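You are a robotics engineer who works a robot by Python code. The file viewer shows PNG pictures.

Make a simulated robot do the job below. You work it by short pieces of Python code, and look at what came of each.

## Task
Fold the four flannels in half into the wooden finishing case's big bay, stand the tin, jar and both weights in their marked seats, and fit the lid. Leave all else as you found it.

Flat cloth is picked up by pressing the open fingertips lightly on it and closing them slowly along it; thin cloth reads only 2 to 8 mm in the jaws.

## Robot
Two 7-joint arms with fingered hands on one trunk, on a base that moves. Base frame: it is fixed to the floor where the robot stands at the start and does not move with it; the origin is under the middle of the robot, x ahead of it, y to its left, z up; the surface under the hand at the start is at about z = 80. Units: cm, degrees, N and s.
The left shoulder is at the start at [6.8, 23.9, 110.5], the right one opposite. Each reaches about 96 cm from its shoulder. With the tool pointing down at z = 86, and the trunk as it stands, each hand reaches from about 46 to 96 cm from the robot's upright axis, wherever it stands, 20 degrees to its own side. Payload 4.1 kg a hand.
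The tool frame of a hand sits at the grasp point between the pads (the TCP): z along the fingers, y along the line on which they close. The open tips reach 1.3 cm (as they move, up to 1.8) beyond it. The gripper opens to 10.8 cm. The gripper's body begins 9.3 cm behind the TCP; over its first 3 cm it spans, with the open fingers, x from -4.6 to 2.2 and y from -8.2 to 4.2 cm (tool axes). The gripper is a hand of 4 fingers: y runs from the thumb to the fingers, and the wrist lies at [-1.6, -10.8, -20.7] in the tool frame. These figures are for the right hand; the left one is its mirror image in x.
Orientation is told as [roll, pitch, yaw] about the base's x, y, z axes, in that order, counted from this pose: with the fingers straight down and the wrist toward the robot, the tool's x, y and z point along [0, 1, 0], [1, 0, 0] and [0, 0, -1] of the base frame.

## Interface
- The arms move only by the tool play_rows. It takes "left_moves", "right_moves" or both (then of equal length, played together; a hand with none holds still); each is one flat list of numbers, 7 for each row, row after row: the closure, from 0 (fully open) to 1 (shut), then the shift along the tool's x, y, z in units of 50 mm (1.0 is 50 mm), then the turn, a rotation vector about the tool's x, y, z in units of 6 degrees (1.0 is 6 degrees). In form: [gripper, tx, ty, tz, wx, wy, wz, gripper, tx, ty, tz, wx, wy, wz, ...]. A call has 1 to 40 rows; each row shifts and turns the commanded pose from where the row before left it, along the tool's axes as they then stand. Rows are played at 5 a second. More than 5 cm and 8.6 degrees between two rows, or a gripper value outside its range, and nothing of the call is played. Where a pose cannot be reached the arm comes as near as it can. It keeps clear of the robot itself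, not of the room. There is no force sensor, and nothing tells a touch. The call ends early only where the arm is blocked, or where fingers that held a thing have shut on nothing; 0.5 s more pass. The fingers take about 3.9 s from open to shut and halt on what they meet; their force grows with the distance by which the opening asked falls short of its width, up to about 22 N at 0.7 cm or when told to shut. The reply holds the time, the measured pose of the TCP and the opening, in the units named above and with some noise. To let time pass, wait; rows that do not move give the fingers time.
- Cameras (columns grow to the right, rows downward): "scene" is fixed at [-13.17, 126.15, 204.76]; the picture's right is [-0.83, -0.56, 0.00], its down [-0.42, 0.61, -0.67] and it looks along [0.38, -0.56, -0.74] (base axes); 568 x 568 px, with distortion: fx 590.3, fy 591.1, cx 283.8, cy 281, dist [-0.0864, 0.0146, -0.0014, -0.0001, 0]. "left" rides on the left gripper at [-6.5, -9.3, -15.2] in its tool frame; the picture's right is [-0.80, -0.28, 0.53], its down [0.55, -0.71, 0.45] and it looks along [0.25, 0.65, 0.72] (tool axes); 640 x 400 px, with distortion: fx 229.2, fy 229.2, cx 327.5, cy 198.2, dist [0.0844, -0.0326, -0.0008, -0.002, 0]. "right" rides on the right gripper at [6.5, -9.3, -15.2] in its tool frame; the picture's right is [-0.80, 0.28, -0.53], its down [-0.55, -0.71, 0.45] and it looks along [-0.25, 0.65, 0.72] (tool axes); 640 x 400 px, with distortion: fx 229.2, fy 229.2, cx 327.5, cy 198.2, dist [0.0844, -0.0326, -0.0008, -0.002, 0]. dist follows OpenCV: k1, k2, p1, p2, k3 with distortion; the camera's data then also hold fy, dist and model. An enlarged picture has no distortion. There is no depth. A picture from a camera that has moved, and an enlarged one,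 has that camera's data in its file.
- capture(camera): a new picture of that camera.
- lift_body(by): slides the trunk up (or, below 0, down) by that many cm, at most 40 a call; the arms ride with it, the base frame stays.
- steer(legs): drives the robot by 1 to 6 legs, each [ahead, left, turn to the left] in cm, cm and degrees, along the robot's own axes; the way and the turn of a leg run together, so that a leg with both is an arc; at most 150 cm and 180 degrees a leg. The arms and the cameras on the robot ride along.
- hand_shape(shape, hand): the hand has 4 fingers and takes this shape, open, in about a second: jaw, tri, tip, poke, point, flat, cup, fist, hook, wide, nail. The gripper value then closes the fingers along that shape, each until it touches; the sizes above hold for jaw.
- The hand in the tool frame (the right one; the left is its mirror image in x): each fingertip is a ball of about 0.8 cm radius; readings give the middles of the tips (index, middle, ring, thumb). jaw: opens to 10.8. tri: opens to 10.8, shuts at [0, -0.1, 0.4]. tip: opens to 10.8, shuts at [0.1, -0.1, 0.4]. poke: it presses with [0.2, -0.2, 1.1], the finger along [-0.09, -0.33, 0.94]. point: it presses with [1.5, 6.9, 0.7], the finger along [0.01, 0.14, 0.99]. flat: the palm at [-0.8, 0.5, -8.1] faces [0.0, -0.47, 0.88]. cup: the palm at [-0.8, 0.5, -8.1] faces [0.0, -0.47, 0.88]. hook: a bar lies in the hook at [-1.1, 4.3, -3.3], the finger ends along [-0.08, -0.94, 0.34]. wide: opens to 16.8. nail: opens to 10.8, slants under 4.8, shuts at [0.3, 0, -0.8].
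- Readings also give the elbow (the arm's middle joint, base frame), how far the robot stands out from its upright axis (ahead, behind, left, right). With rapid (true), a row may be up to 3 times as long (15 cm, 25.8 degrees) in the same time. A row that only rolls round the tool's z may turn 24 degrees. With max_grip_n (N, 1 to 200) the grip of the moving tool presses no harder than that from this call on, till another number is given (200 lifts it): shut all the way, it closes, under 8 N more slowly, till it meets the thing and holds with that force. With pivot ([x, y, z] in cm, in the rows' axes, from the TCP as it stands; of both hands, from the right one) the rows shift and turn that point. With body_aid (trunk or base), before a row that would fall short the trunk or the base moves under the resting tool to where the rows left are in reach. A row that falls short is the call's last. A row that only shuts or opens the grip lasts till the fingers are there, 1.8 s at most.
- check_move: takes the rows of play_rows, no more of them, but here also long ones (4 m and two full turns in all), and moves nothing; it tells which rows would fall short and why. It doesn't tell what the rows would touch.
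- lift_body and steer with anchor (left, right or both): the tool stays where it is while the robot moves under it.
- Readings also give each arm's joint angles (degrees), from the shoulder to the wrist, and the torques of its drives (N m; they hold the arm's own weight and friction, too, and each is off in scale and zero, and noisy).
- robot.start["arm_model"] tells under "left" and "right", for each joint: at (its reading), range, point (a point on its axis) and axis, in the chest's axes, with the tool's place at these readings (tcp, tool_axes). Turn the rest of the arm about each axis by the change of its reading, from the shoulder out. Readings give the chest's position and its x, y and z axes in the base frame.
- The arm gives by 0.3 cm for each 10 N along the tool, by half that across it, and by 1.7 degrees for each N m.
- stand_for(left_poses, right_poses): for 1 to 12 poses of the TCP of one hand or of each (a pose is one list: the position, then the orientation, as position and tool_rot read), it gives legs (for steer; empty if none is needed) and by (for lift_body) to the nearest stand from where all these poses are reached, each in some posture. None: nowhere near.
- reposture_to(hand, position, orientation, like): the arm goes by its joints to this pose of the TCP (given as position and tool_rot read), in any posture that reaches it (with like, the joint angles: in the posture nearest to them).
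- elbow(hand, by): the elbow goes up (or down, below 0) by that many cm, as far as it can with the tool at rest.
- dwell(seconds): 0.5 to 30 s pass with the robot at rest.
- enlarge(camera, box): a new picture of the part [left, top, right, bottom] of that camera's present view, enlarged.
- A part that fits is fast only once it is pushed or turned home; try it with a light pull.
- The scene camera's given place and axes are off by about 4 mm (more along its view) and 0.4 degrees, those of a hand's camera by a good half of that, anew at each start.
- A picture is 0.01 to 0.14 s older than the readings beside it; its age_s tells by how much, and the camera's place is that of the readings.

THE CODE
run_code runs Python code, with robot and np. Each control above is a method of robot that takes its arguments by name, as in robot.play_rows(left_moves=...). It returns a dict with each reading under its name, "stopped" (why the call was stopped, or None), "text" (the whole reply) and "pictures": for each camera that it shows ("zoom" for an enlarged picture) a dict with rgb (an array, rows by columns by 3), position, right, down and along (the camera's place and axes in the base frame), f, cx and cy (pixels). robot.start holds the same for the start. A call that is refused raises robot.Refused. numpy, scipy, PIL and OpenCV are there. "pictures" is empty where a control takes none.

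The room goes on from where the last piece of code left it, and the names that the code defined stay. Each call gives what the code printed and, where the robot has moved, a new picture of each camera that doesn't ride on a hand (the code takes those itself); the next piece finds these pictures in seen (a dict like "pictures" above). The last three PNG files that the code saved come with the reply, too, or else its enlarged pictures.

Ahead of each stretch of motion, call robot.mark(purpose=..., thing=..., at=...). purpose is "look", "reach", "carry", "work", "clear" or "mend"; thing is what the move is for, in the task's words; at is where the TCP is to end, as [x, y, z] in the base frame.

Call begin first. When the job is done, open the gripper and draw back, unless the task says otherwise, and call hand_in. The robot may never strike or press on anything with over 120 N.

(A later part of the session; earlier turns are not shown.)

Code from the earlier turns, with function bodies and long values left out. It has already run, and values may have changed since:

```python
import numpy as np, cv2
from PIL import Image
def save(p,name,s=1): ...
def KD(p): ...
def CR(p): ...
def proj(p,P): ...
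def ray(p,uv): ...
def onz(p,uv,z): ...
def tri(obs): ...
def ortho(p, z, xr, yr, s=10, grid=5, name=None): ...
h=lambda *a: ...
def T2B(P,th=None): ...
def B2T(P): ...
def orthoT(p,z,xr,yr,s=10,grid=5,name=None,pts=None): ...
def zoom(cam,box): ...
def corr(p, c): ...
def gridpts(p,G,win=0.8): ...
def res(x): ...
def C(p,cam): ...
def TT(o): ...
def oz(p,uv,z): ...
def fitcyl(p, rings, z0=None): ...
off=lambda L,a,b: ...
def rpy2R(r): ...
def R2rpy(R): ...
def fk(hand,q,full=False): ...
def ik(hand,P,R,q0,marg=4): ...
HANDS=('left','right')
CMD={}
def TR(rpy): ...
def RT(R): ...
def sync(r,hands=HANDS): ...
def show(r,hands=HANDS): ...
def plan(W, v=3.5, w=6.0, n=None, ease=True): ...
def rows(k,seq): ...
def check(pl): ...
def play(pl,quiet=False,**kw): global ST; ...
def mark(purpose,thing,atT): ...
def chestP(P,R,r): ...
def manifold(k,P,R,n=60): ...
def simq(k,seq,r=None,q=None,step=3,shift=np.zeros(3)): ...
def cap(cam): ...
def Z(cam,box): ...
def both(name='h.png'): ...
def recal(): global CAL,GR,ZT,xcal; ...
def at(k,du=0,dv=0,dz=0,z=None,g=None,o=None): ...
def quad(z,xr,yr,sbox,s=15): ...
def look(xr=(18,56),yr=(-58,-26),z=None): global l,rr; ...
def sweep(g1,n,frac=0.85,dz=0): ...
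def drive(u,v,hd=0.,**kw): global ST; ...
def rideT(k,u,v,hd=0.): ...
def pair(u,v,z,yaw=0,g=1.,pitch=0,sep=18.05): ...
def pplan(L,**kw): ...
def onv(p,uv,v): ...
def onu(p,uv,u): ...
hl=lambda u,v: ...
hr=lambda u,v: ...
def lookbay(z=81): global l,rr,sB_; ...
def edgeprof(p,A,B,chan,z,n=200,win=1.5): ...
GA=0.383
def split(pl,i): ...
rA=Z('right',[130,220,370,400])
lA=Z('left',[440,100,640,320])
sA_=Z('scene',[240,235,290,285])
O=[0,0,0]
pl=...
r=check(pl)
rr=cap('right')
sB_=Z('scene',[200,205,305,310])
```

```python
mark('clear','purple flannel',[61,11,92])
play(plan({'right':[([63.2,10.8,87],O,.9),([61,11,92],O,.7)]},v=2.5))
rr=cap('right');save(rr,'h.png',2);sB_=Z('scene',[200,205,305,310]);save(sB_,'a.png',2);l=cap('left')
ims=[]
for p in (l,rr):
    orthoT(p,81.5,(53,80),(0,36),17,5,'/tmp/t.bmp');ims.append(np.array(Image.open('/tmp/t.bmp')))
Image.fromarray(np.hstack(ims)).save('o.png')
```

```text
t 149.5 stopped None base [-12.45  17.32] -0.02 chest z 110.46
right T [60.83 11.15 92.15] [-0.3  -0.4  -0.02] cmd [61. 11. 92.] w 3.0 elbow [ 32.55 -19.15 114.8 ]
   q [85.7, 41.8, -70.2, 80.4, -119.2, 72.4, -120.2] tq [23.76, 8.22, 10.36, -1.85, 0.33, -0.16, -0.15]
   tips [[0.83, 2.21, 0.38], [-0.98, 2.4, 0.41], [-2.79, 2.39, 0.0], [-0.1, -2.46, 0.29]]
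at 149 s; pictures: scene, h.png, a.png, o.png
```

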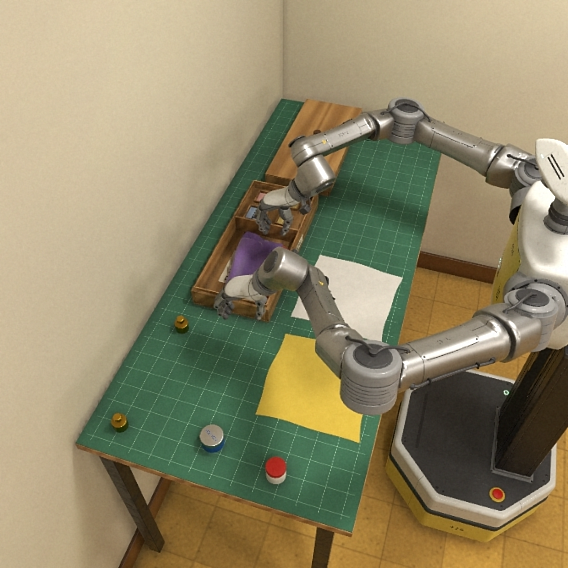

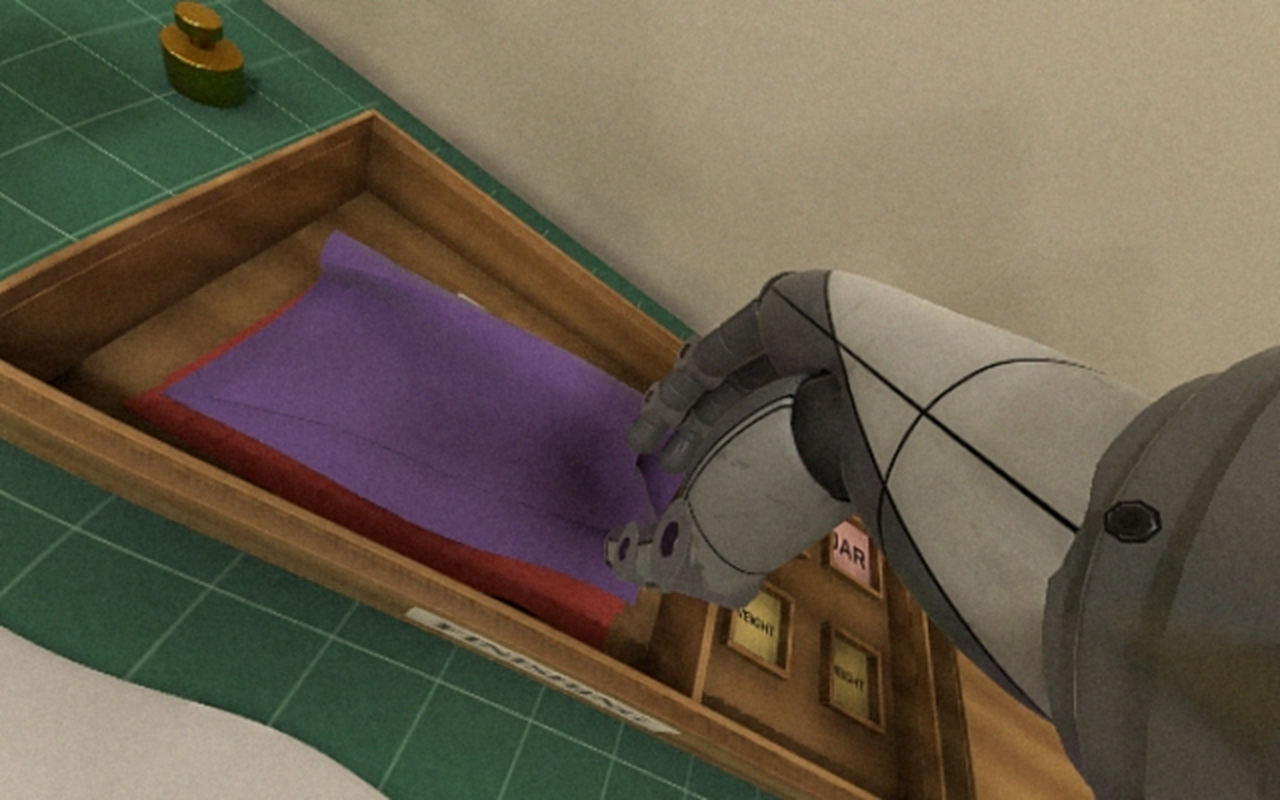

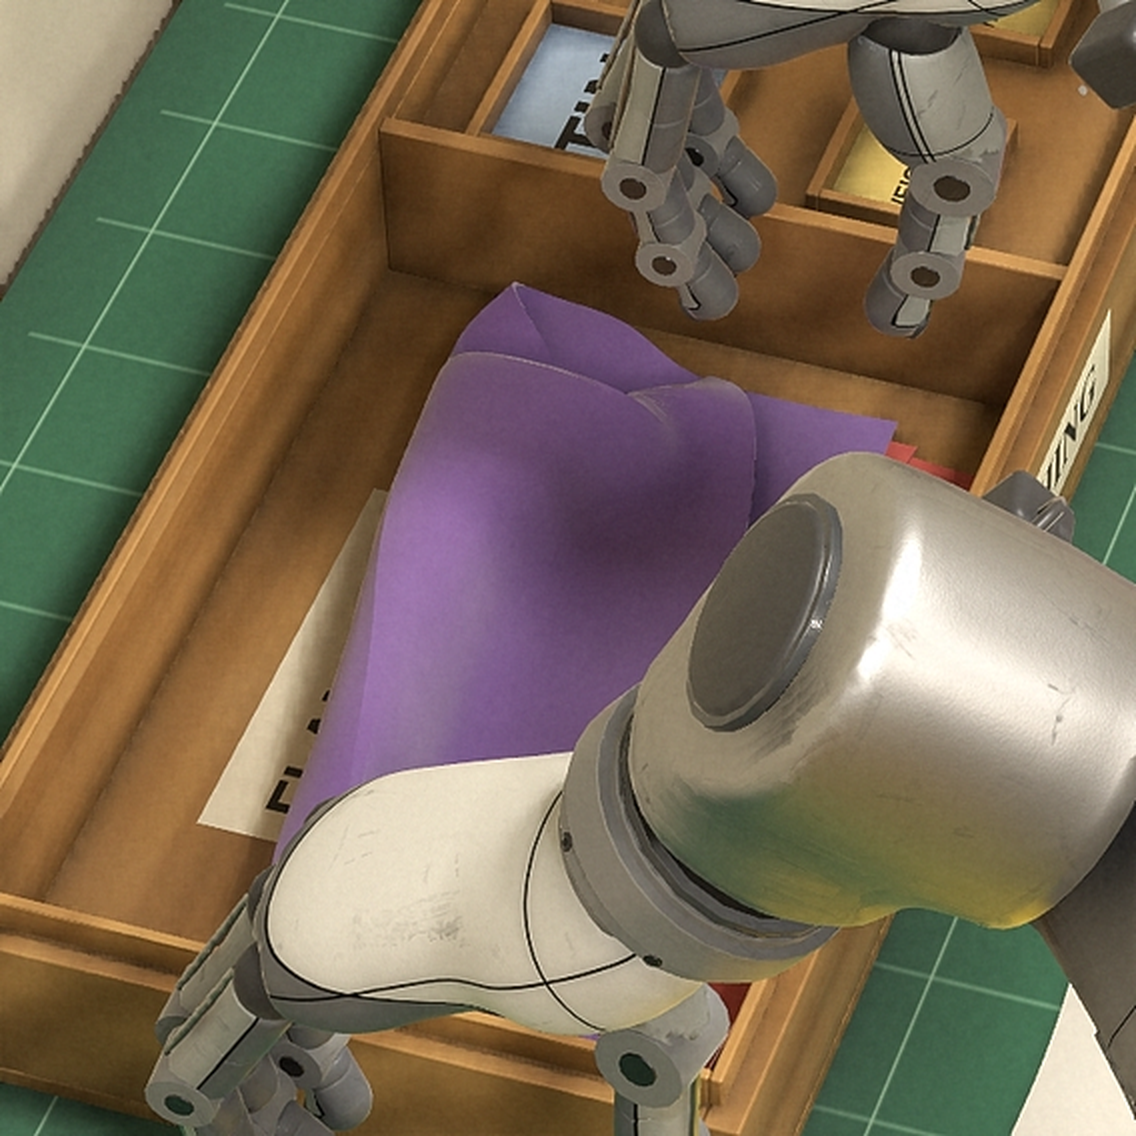

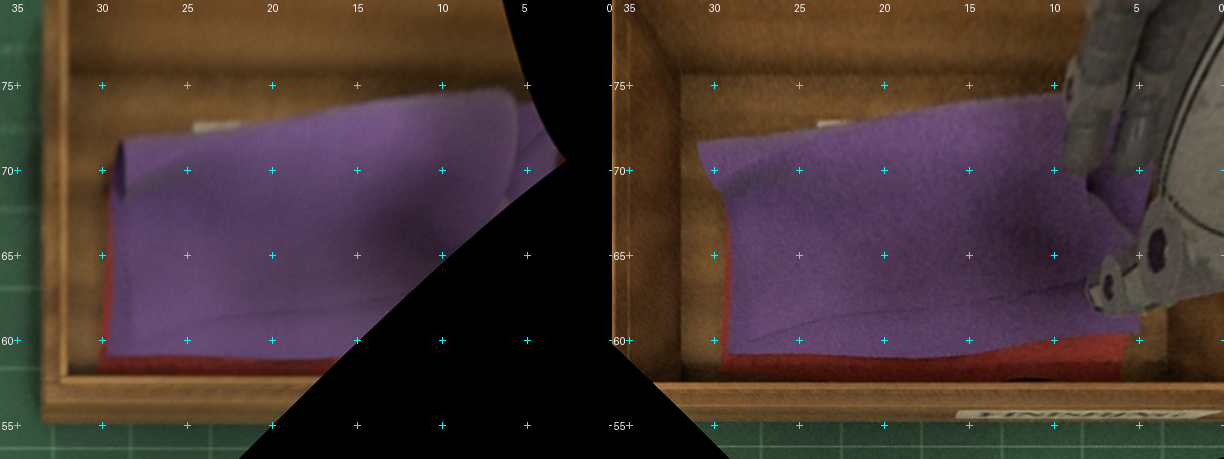

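```python
sA_=Z('scene',[235,225,290,280]);save(sA_,'a.png',2)
rA=Z('right',[260,190,380,320]);save(rA,'b.png',2)
lA=Z('left',[480,20,640,180]);save(lA,'c.png',2)
```

```text
at 149 s; pictures: a.png, b.png, c.png
```

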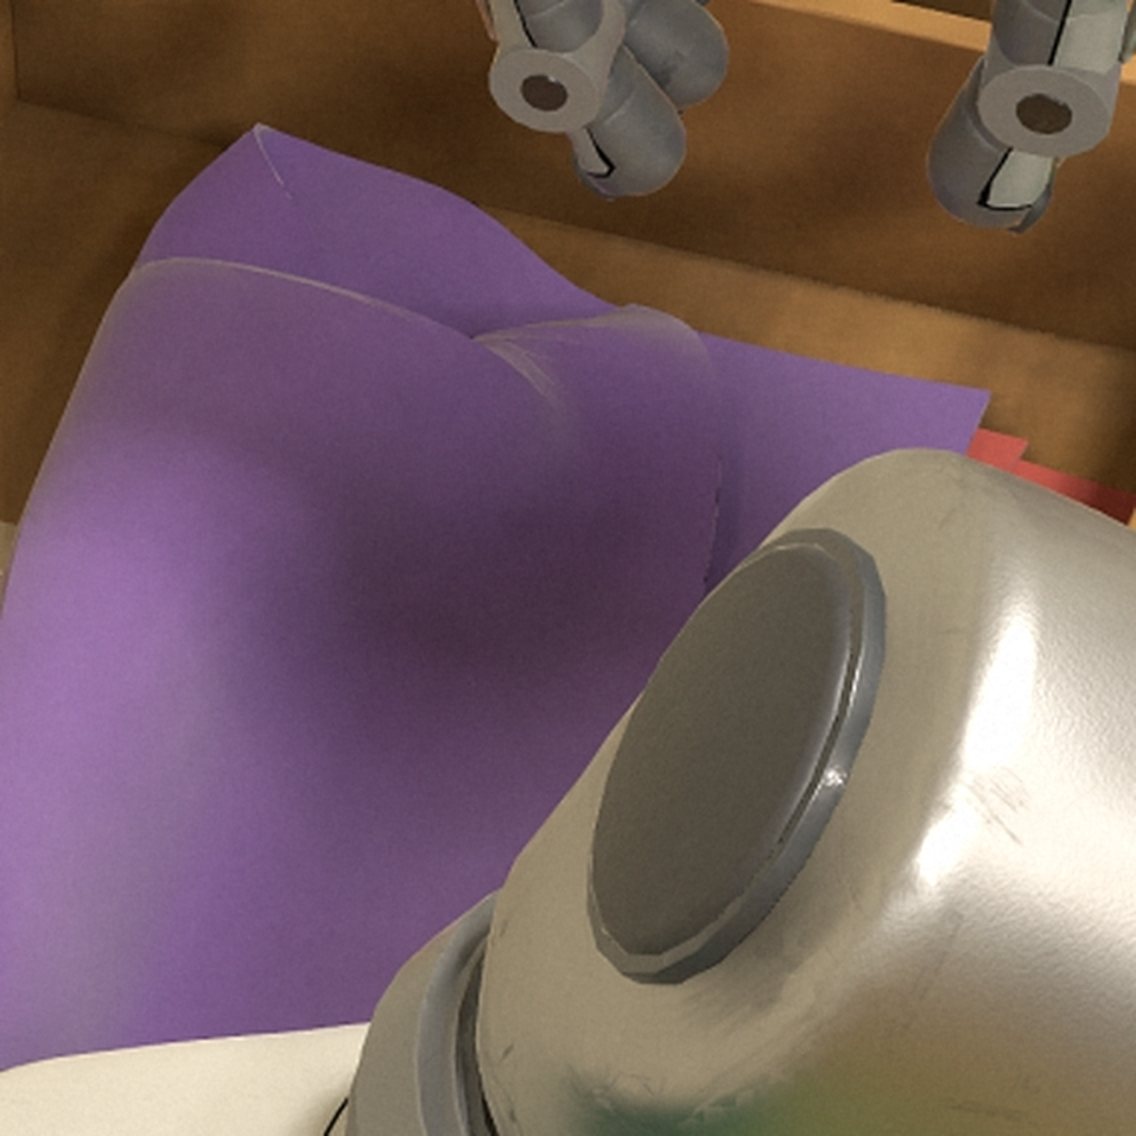

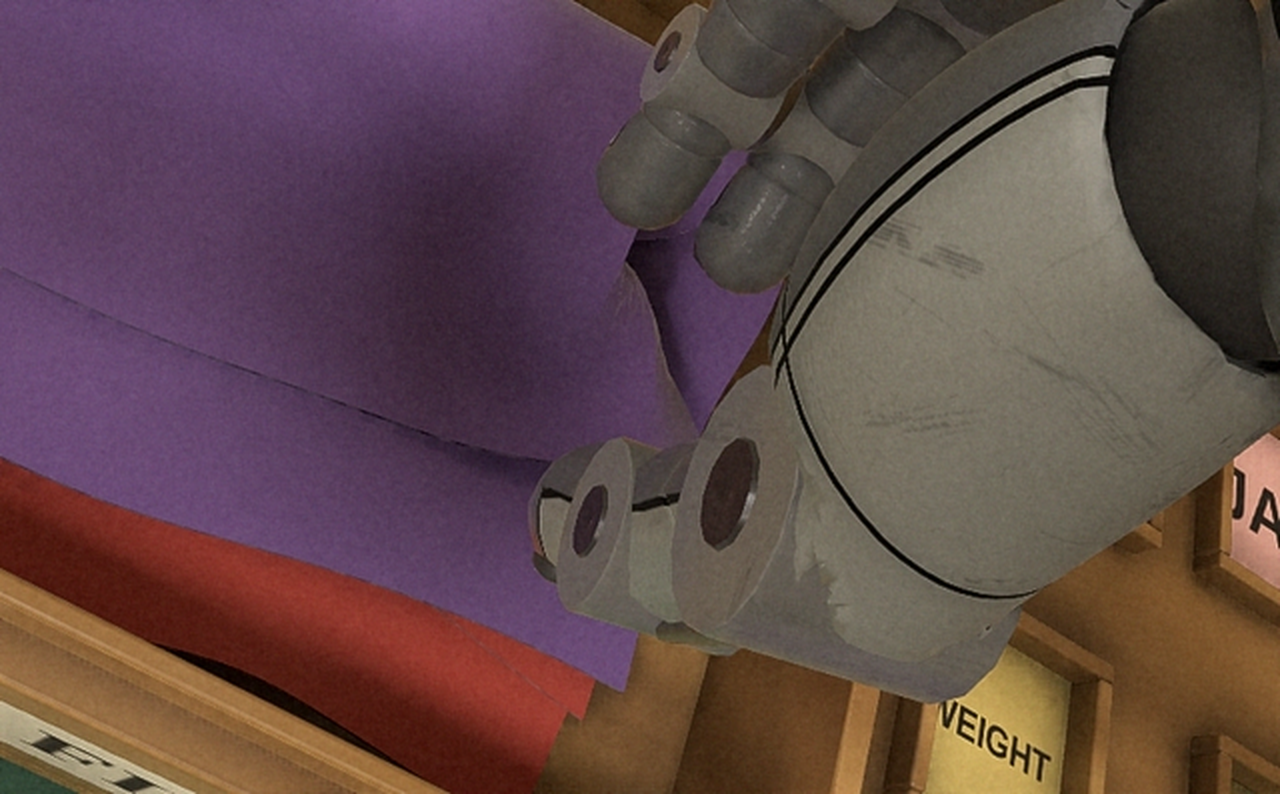

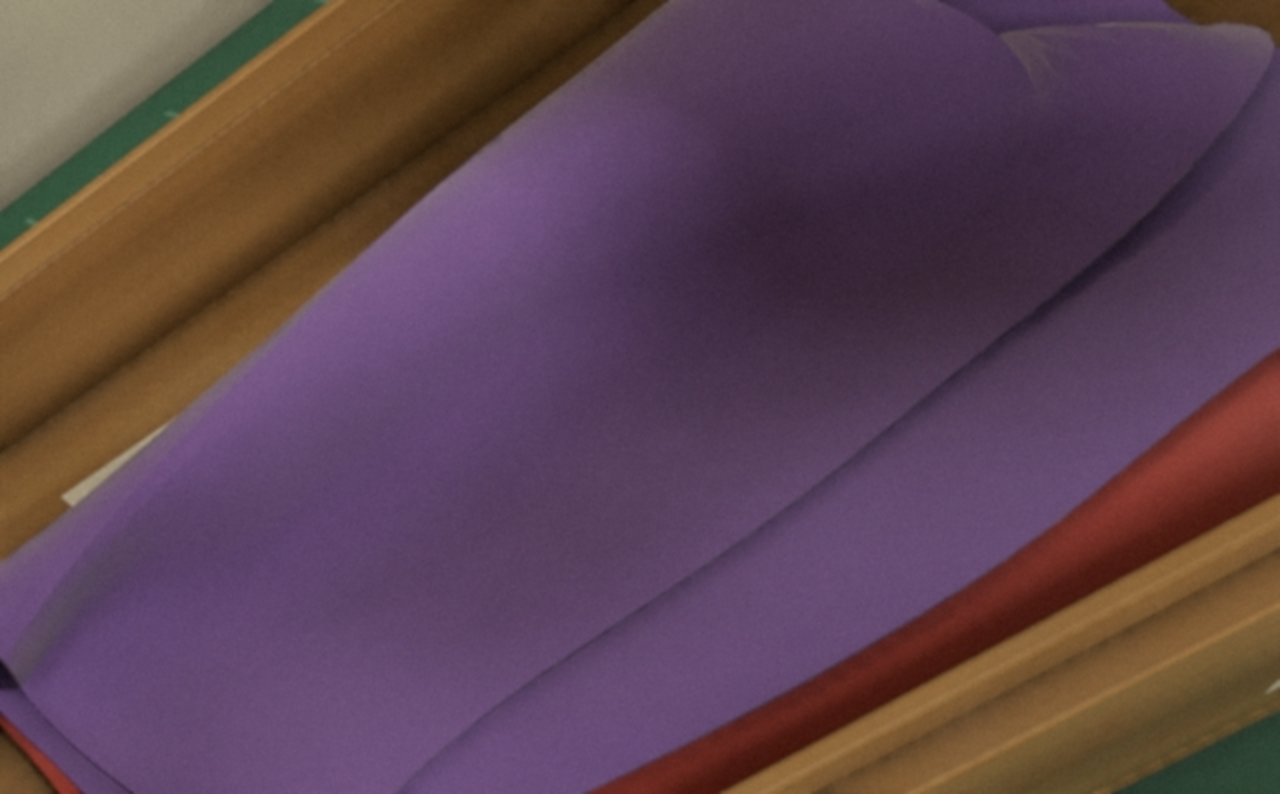

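```python
mark('reach','white flannel',[45,30,89])
play(plan({'left':[([53,36,91.5],O,.42),([45,30,89],O,GA)]},v=3))
sB_=Z('scene',[200,205,305,310]);save(sB_,'a.png',2)
l=cap('left');uv=proj(l,T2B([66,9,82.5]))[0];lA=Z('left',[uv[0]-55,uv[1]-35,uv[0]+55,uv[1]+35]);save(lA,'b.png',2)
```

```text
t 151.6 stopped None base [-12.45  17.32] -0.02 chest z 110.42
left T [44.91 29.91 89.1 ] [0.   0.   0.08] cmd [45. 30. 89.] w 6.58 elbow [ 26.68  64.51 115.7 ]
   q [82.7, 60.0, -88.8, 135.2, 44.8, -78.9, 101.8] tq [17.96, 5.94, 6.34, 0.92, -1.08, 0.04, -0.19]
   tips [[-0.89, 4.05, 0.39], [0.91, 4.09, 0.38], [2.75, 4.08, 0.01], [0.38, -4.03, 0.36]]
at 152 s; pictures: scene, a.png, b.png
```

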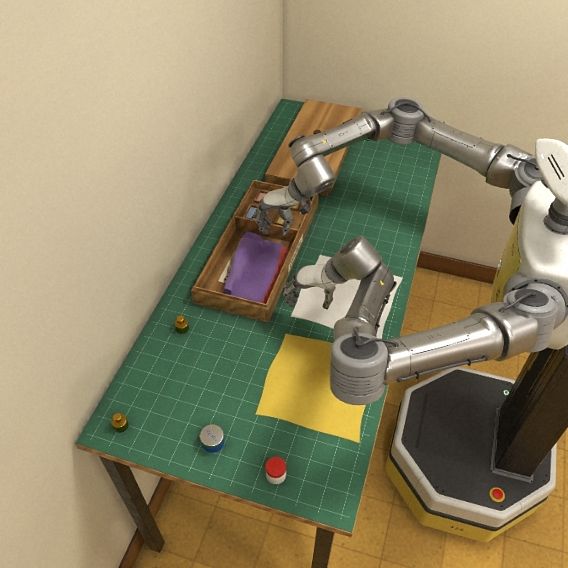

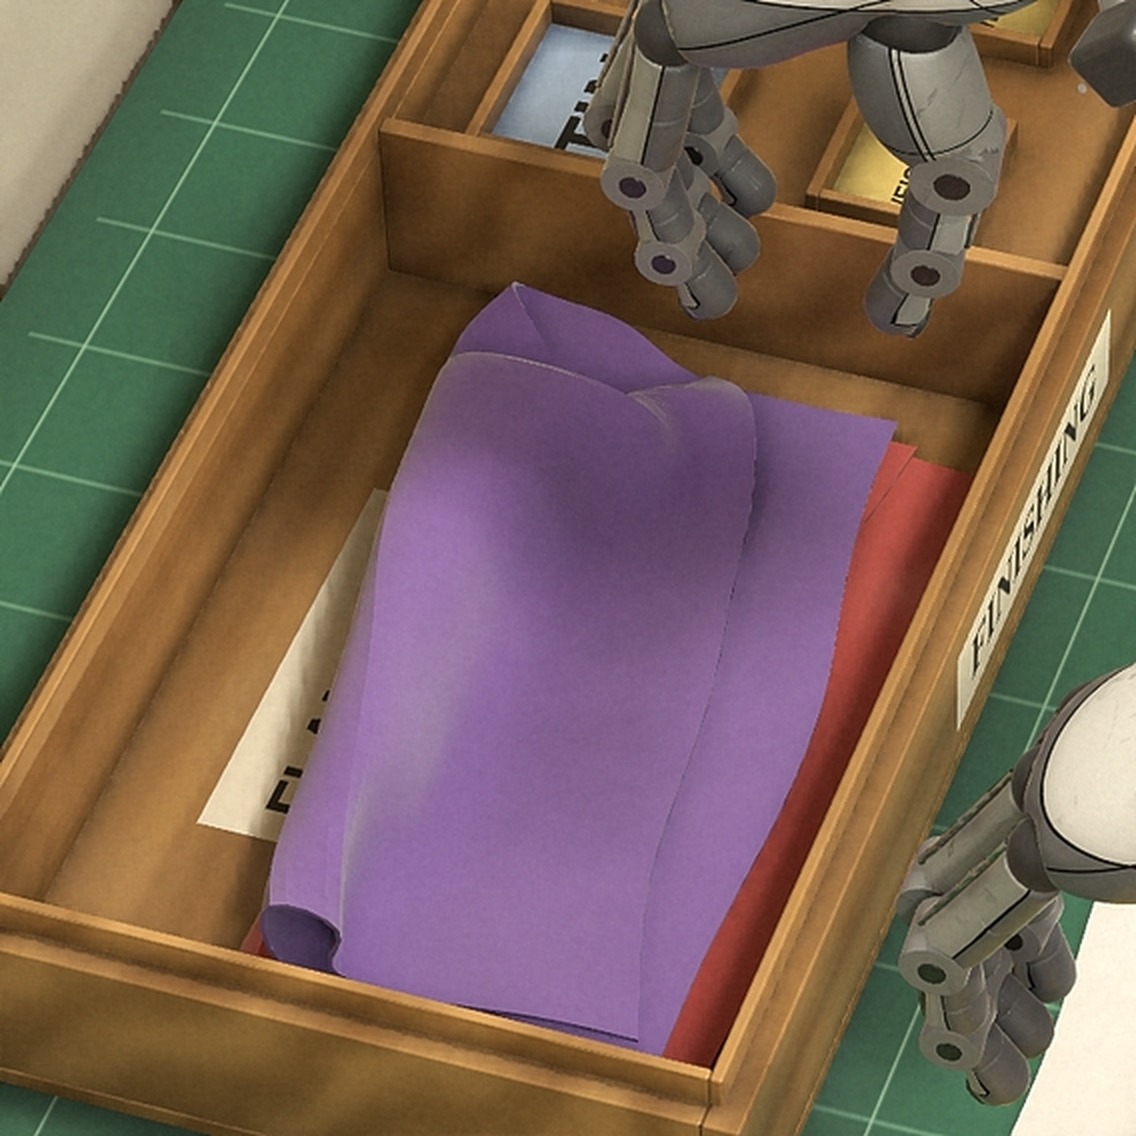

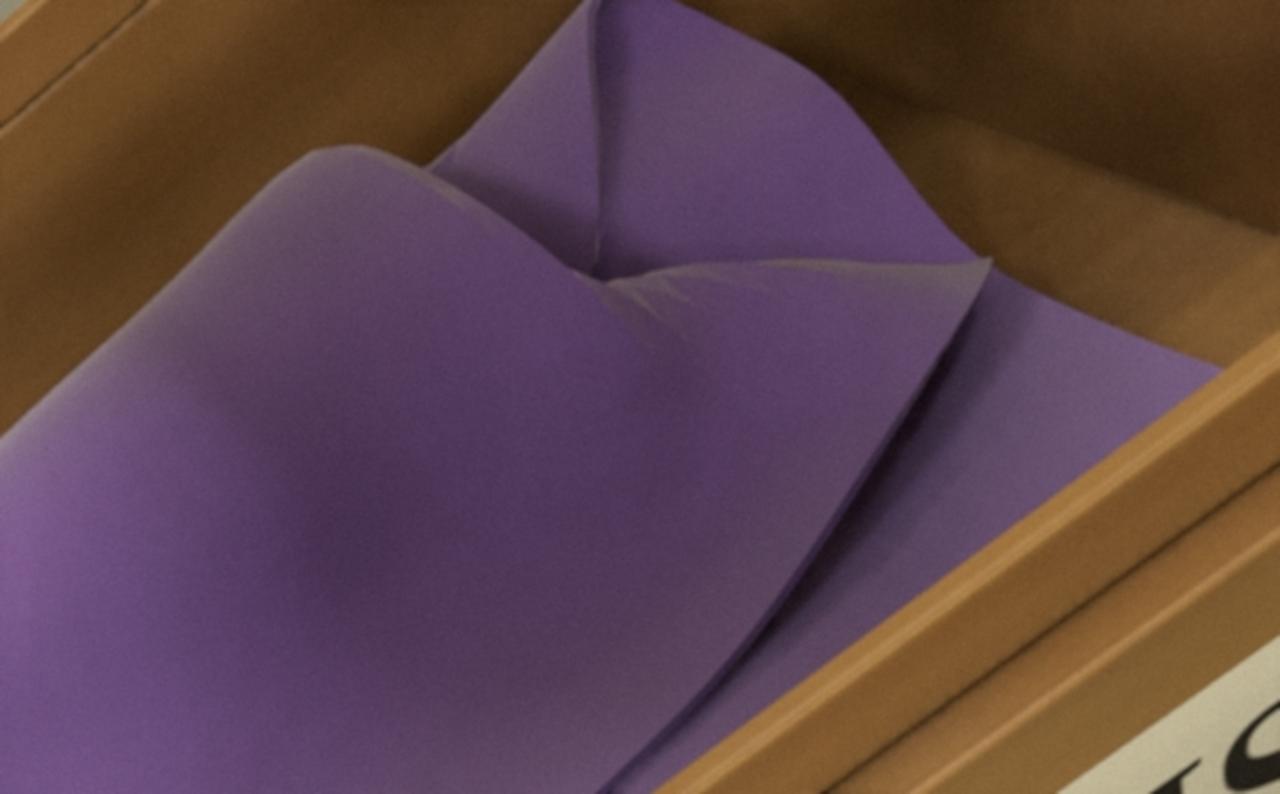

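```python
sA_=Z('scene',[240,228,290,278]);save(sA_,'a.png',2)
print('kink',TT([(lA,h(603,280)),(sB_,h(630,394))]))
for uv in [(705,377),(725,381),(745,392),(753,410)]: print('corner',uv,TT([(lA,h(990,258)),(sB_,h(*uv))]))
print('crest end',TT([(lA,h(598,-8)),(sB_,h(516,285))]))
print('loop top',TT([(lA,h(345,146)),(sB_,h(470,353))]))
# near edge of the upper half: match by nearest rays
E=np.array([h(753,410),h(756,450),h(752,500),h(742,550),h(728,610),h(705,700)])
from scipy.interpolate import interp1d
Ef=interp1d(np.arange(6),E,axis=0)(np.linspace(0,5,101))
for uv in [(945,345),(880,445),(800,565),(720,675),(610,790)]:
    o=[tri([(lA,h(*uv)),(sB_,e)]) for e in Ef];i=np.argmin([np.linalg.norm(np.cross(ray(lA,h(*uv))[0],x-lA['position'])) for x,e in o]);print(uv,B2T(o[i][0]),o[i][1])
print('left loop',oz(sB_,[h(285,905)],84.5),'bottom right corner',oz(sB_,[h(896,421)],81.1))
```

```text
kink (array([66.87,  8.78, 83.71]), [0.09, 0.09])
corner (705, 377) (array([66.08,  4.93, 81.13]), [0.02, 0.02])
corner (725, 381) (array([65.31,  5.42, 81.7 ]), [0.01, 0.01])
corner (745, 392) (array([64.51,  5.99, 82.2 ]), [0.13, 0.13])
corner (753, 410) (array([64.11,  6.38, 82.32]), [0.37, 0.37])
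crest end (array([71.15,  6.05, 84.11]), [0.07, 0.07])
loop top (array([71.24,  9.37, 84.6 ]), [0.02, 0.02])
(945, 345) [64.    6.82 82.12] [0.01, 0.01]
(880, 445) [63.55  7.94 81.91] [0.01, 0.01]
(800, 565) [63.24  9.17 81.5 ] [0.01, 0.01]
(720, 675) [63.06 10.37 81.06] [0.01, 0.01]
(610, 790) [62.83 11.96 80.84] [0.0, 0.0]
left loop [[68.77 29.43 84.5 ]] bottom right corner [[60.48  4.91 81.1 ]]
at 152 s; pictures: a.png
```

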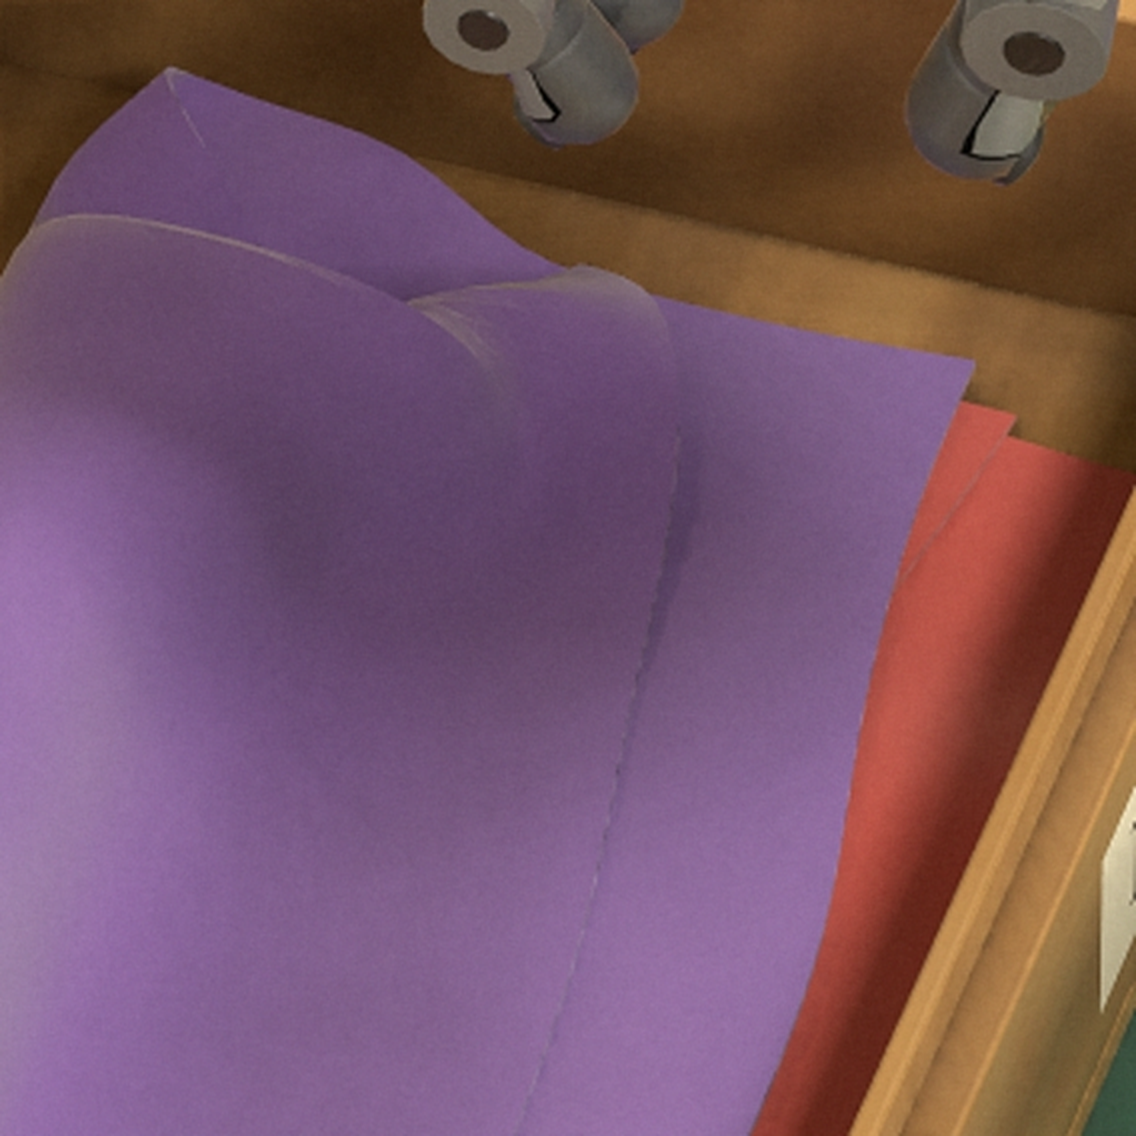

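```python
mark('mend','purple flannel',[63.3,7.6,82.8])
pl=plan({'right':[([64.3,8.2,87.5],[0,-6,0],.66),([64.9,7.6,83.05],[0,-9,0],.65)]},v=2.0)
play(pl)
def lookc(c=[64,8,83],w=55):
    global l,rr,lA,rA,sB_
    l=cap('left');uv=proj(l,T2B(c))[0];lA=Z('left',[uv[0]-w,uv[1]-w*.63,uv[0]+w,uv[1]+w*.63]);save(lA,'b.png',2)
    rr=cap('right');rA=Z('right',[220,170,400,320]);save(rA,'c.png',2)
    sB_=Z('scene',[215,205,305,295]);save(sB_,'a.png',2)
lookc()
```

```text
t 153.6 stopped None base [-12.45  17.32] -0.02 chest z 110.42
right T [64.74  7.78 83.24] [ 0.1  -9.    0.08] cmd [64.9   7.6  83.05] w 3.61 elbow [ 31.88 -20.73 109.6 ]
   q [77.8, 42.0, -73.7, 79.5, -133.8, 60.0, -114.4] tq [23.19, 9.01, 9.93, -0.03, -0.21, -0.07, -0.04]
   tips [[0.84, 2.61, 0.39], [-0.97, 2.6, 0.46], [-2.82, 2.68, 0.1], [-0.22, -2.79, 0.31]]
at 154 s; pictures: scene, b.png, c.png, a.png
```

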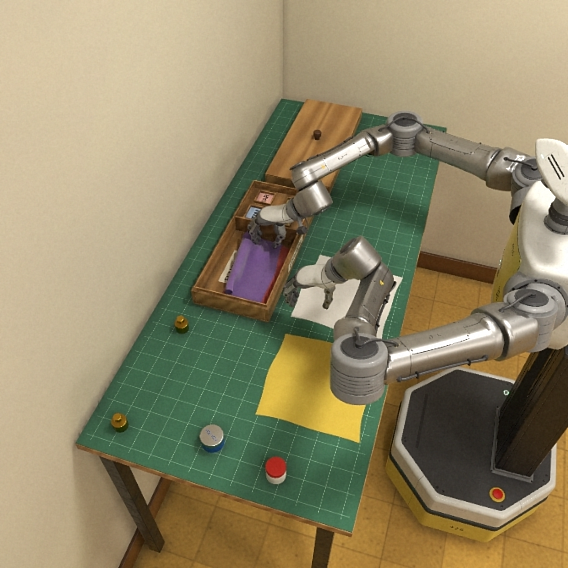

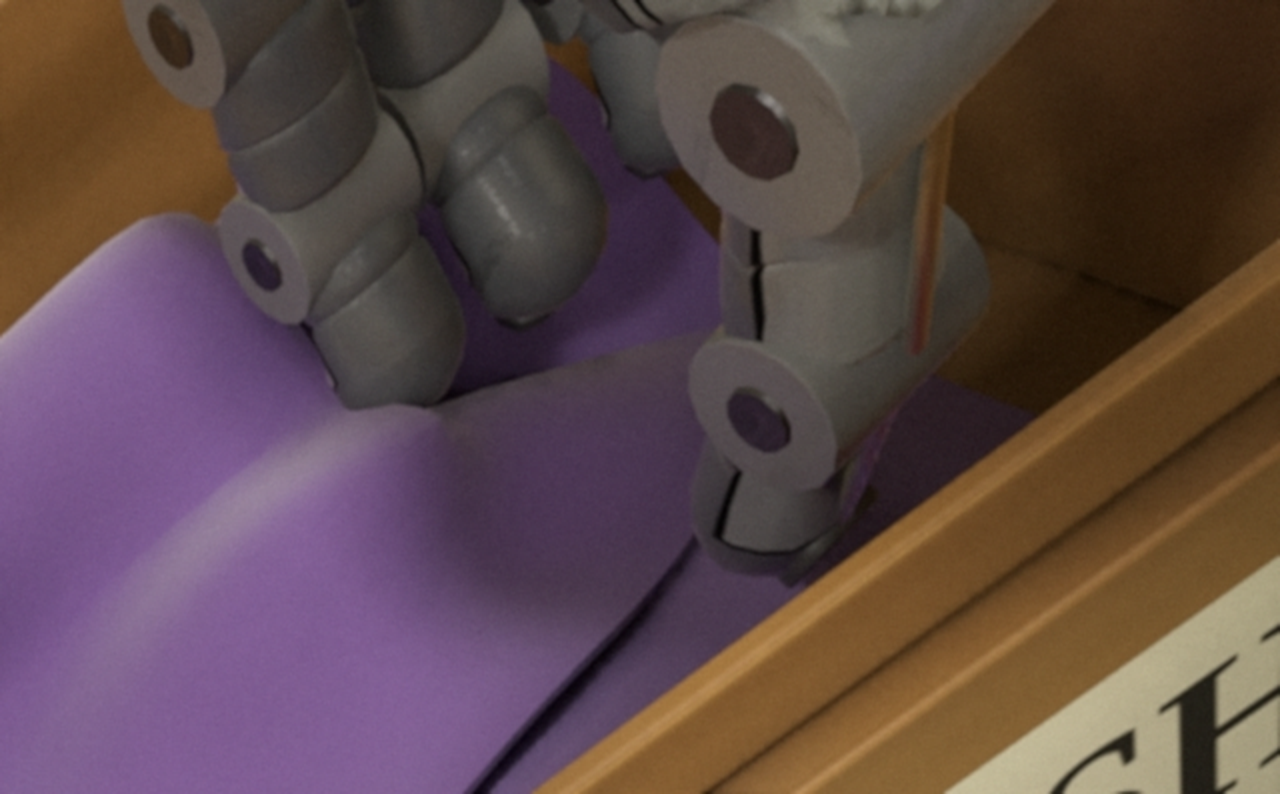

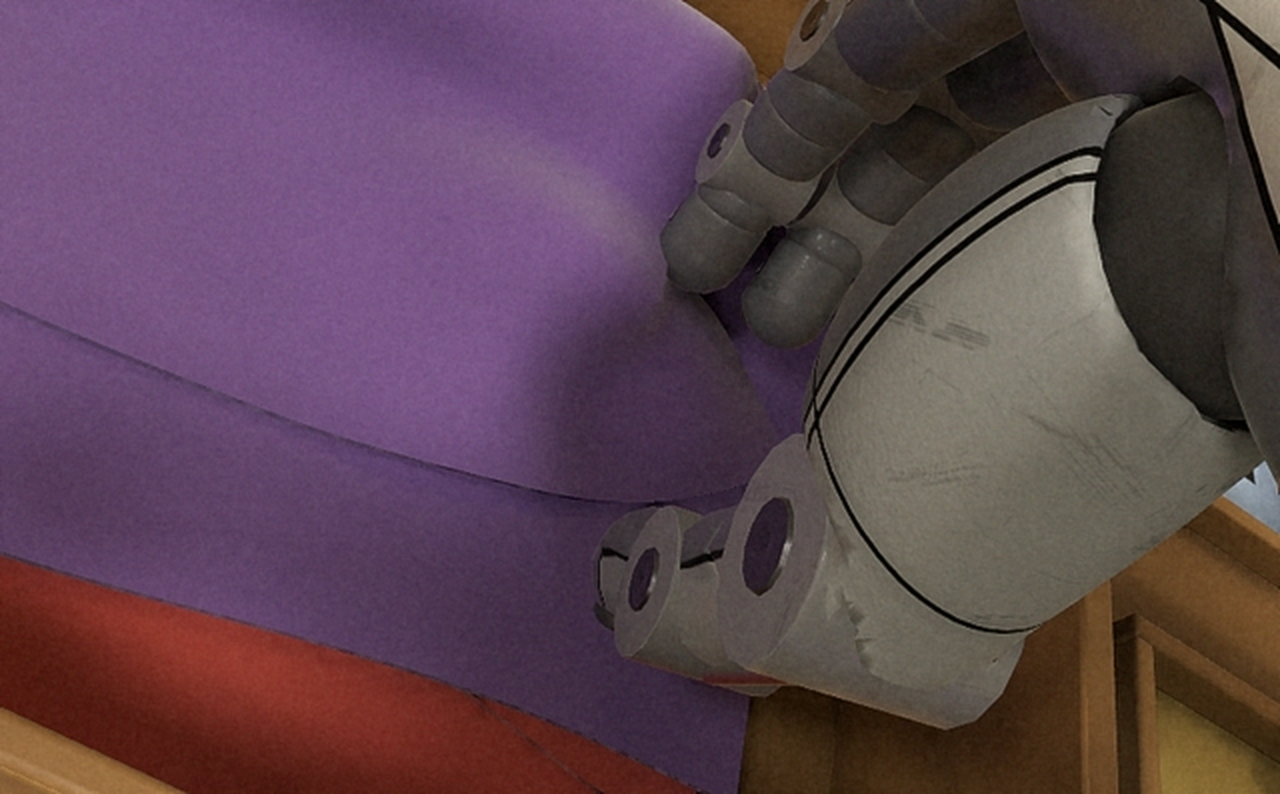

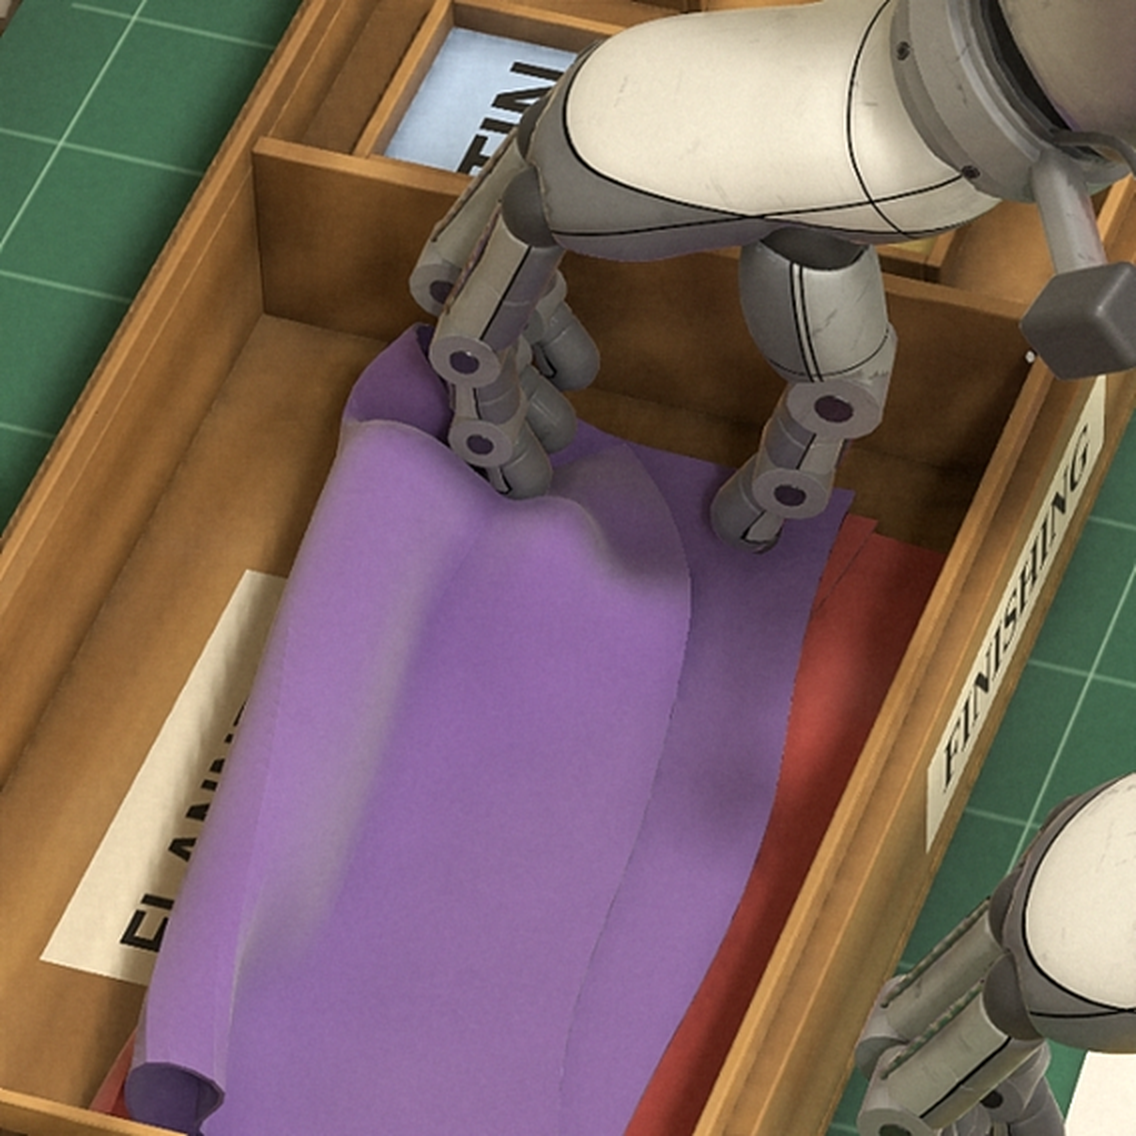

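```python
def sweep(g1,n,frac=0.85,dz=0,hands=HANDS):
    sq={}
    for k in hands:
        P,R,g0=CMD[k];d=R[:,1].copy();d[2]=0;d/=np.linalg.norm(d)
        sq[k]=[(P-d*frac*5.35*(g-g0)+[0,0,dz*(i+1)/n],R,g) for i,g in enumerate(np.linspace(g0,g1,n+1)[1:])]
    return sq
play(sweep(1.0,12,frac=0.95,dz=-0.4,hands=['right']))
lookc()
```

```text
t 156.5 stopped None base [-12.45  17.32] -0.02 chest z 110.42
right T [62.94  7.77 82.81] [ 0.1  -9.    0.08] cmd [63.12  7.6  82.65] w 0.0 elbow [ 31.53 -21.57 109.5 ]
   q [77.3, 43.2, -74.1, 83.9, -135.3, 61.7, -111.4] tq [22.5, 9.21, 10.5, -1.07, 0.02, -0.13, -0.13]
   tips [[0.94, 0.74, 0.48], [-0.92, 0.48, 0.39], [-2.81, 0.06, 0.12], [0.06, -0.45, 0.46]]
at 158 s; pictures: scene, b.png, c.png, a.png
```

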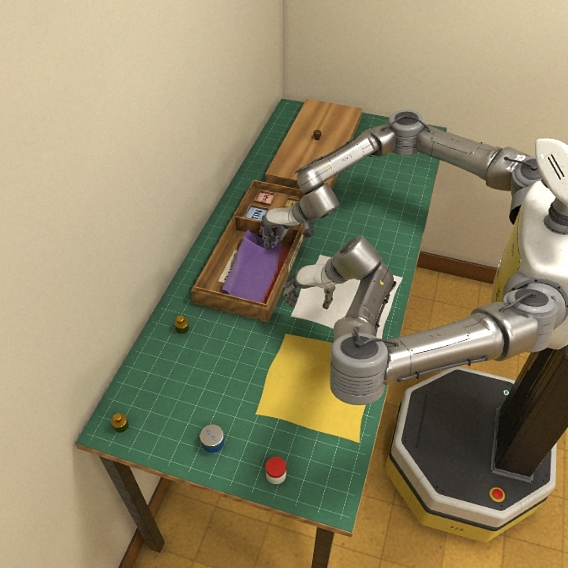

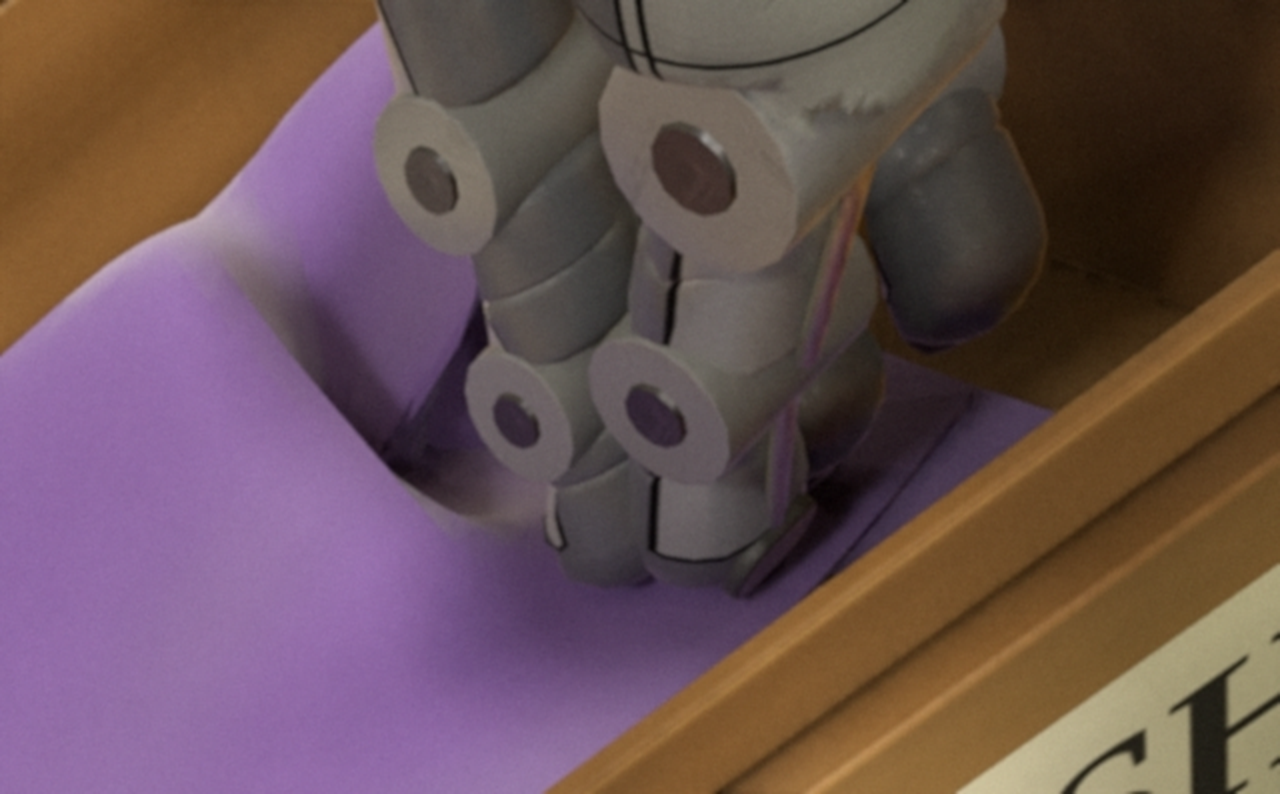

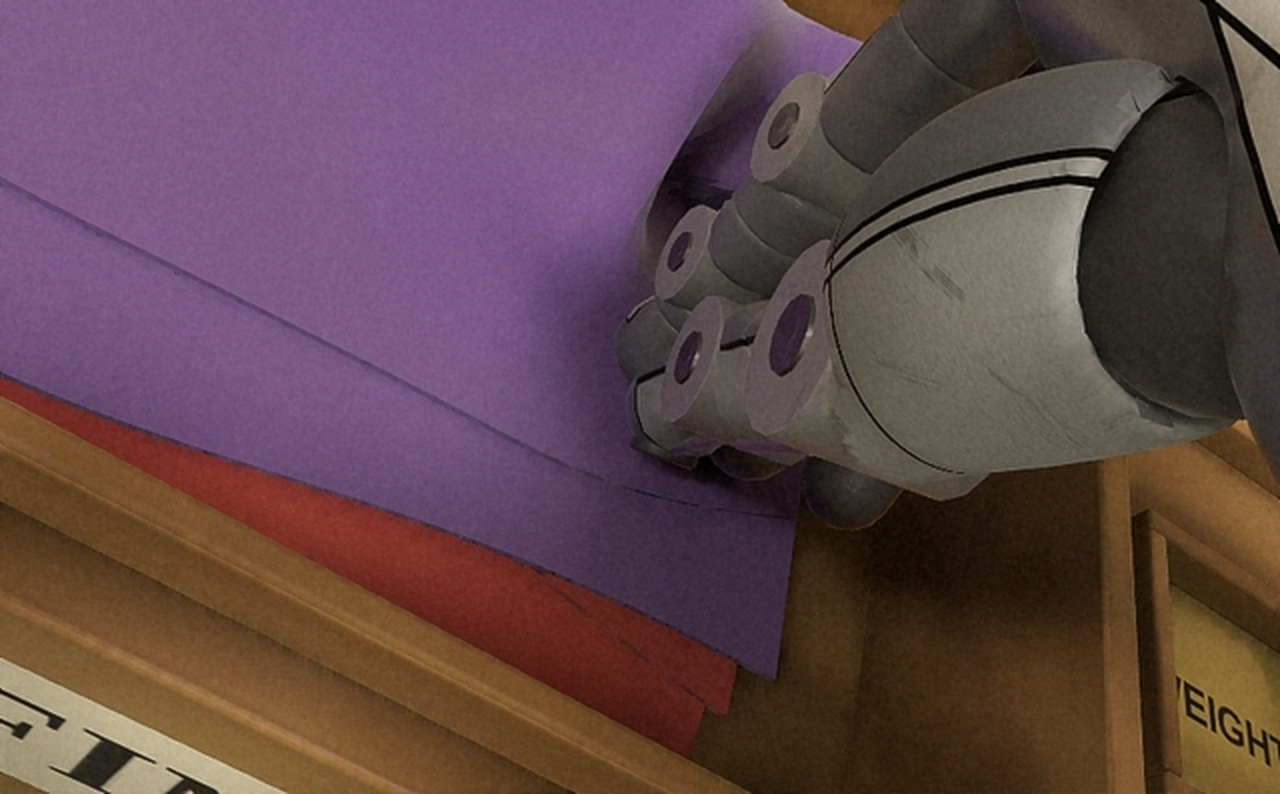

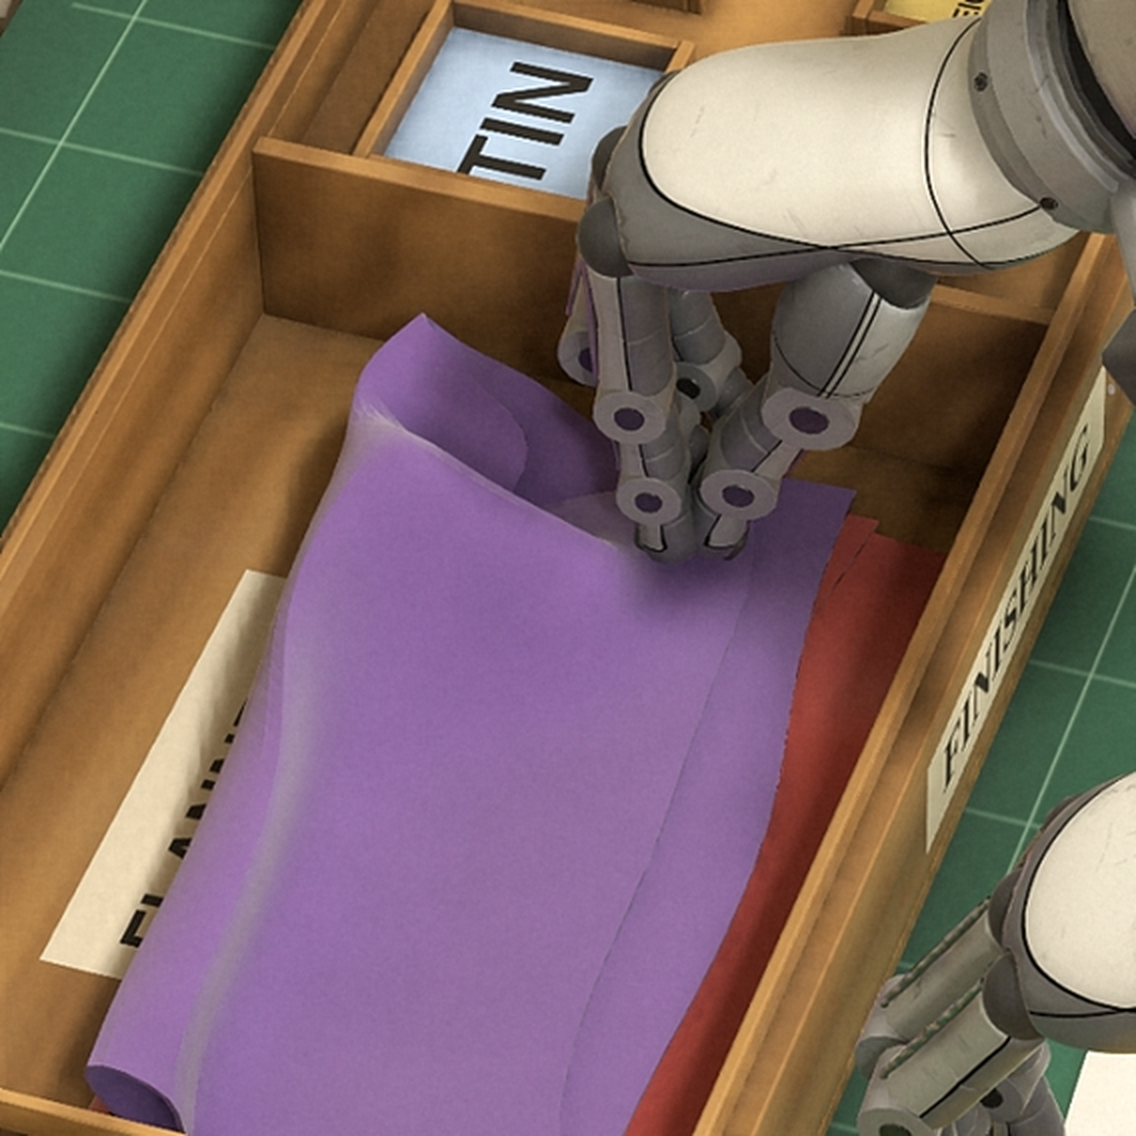

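```python
mark('mend','purple flannel',[61.4,7.5,82.6])
play(plan({'right':[([61.4,7.5,82.55],[0,2,0],1.)]},n=8),quiet=True)
mark('clear','purple flannel',[60,8,91])
play(plan({'right':[([61.5,7.6,86.5],[0,2,0],1.),([60,8,91],[0,0,0],.8)]},v=2.5))
lookc()
```

```text
t 162.4 stopped None base [-12.45  17.32] -0.02 chest z 110.56
right T [59.78  8.21 91.18] [-0.1   0.    0.08] cmd [60.  8. 91.] w 2.02 elbow [ 31.42 -21.95 114.3 ]
   q [83.4, 45.9, -70.0, 84.3, -119.1, 71.5, -120.4] tq [22.32, 8.1, 10.37, -2.04, 0.33, -0.23, -0.25]
   tips [[0.91, 1.84, 0.57], [-1.01, 1.89, 0.36], [-2.75, 1.82, 0.02], [-0.11, -1.95, 0.23]]
at 162 s; pictures: scene, b.png, c.png, a.png
```

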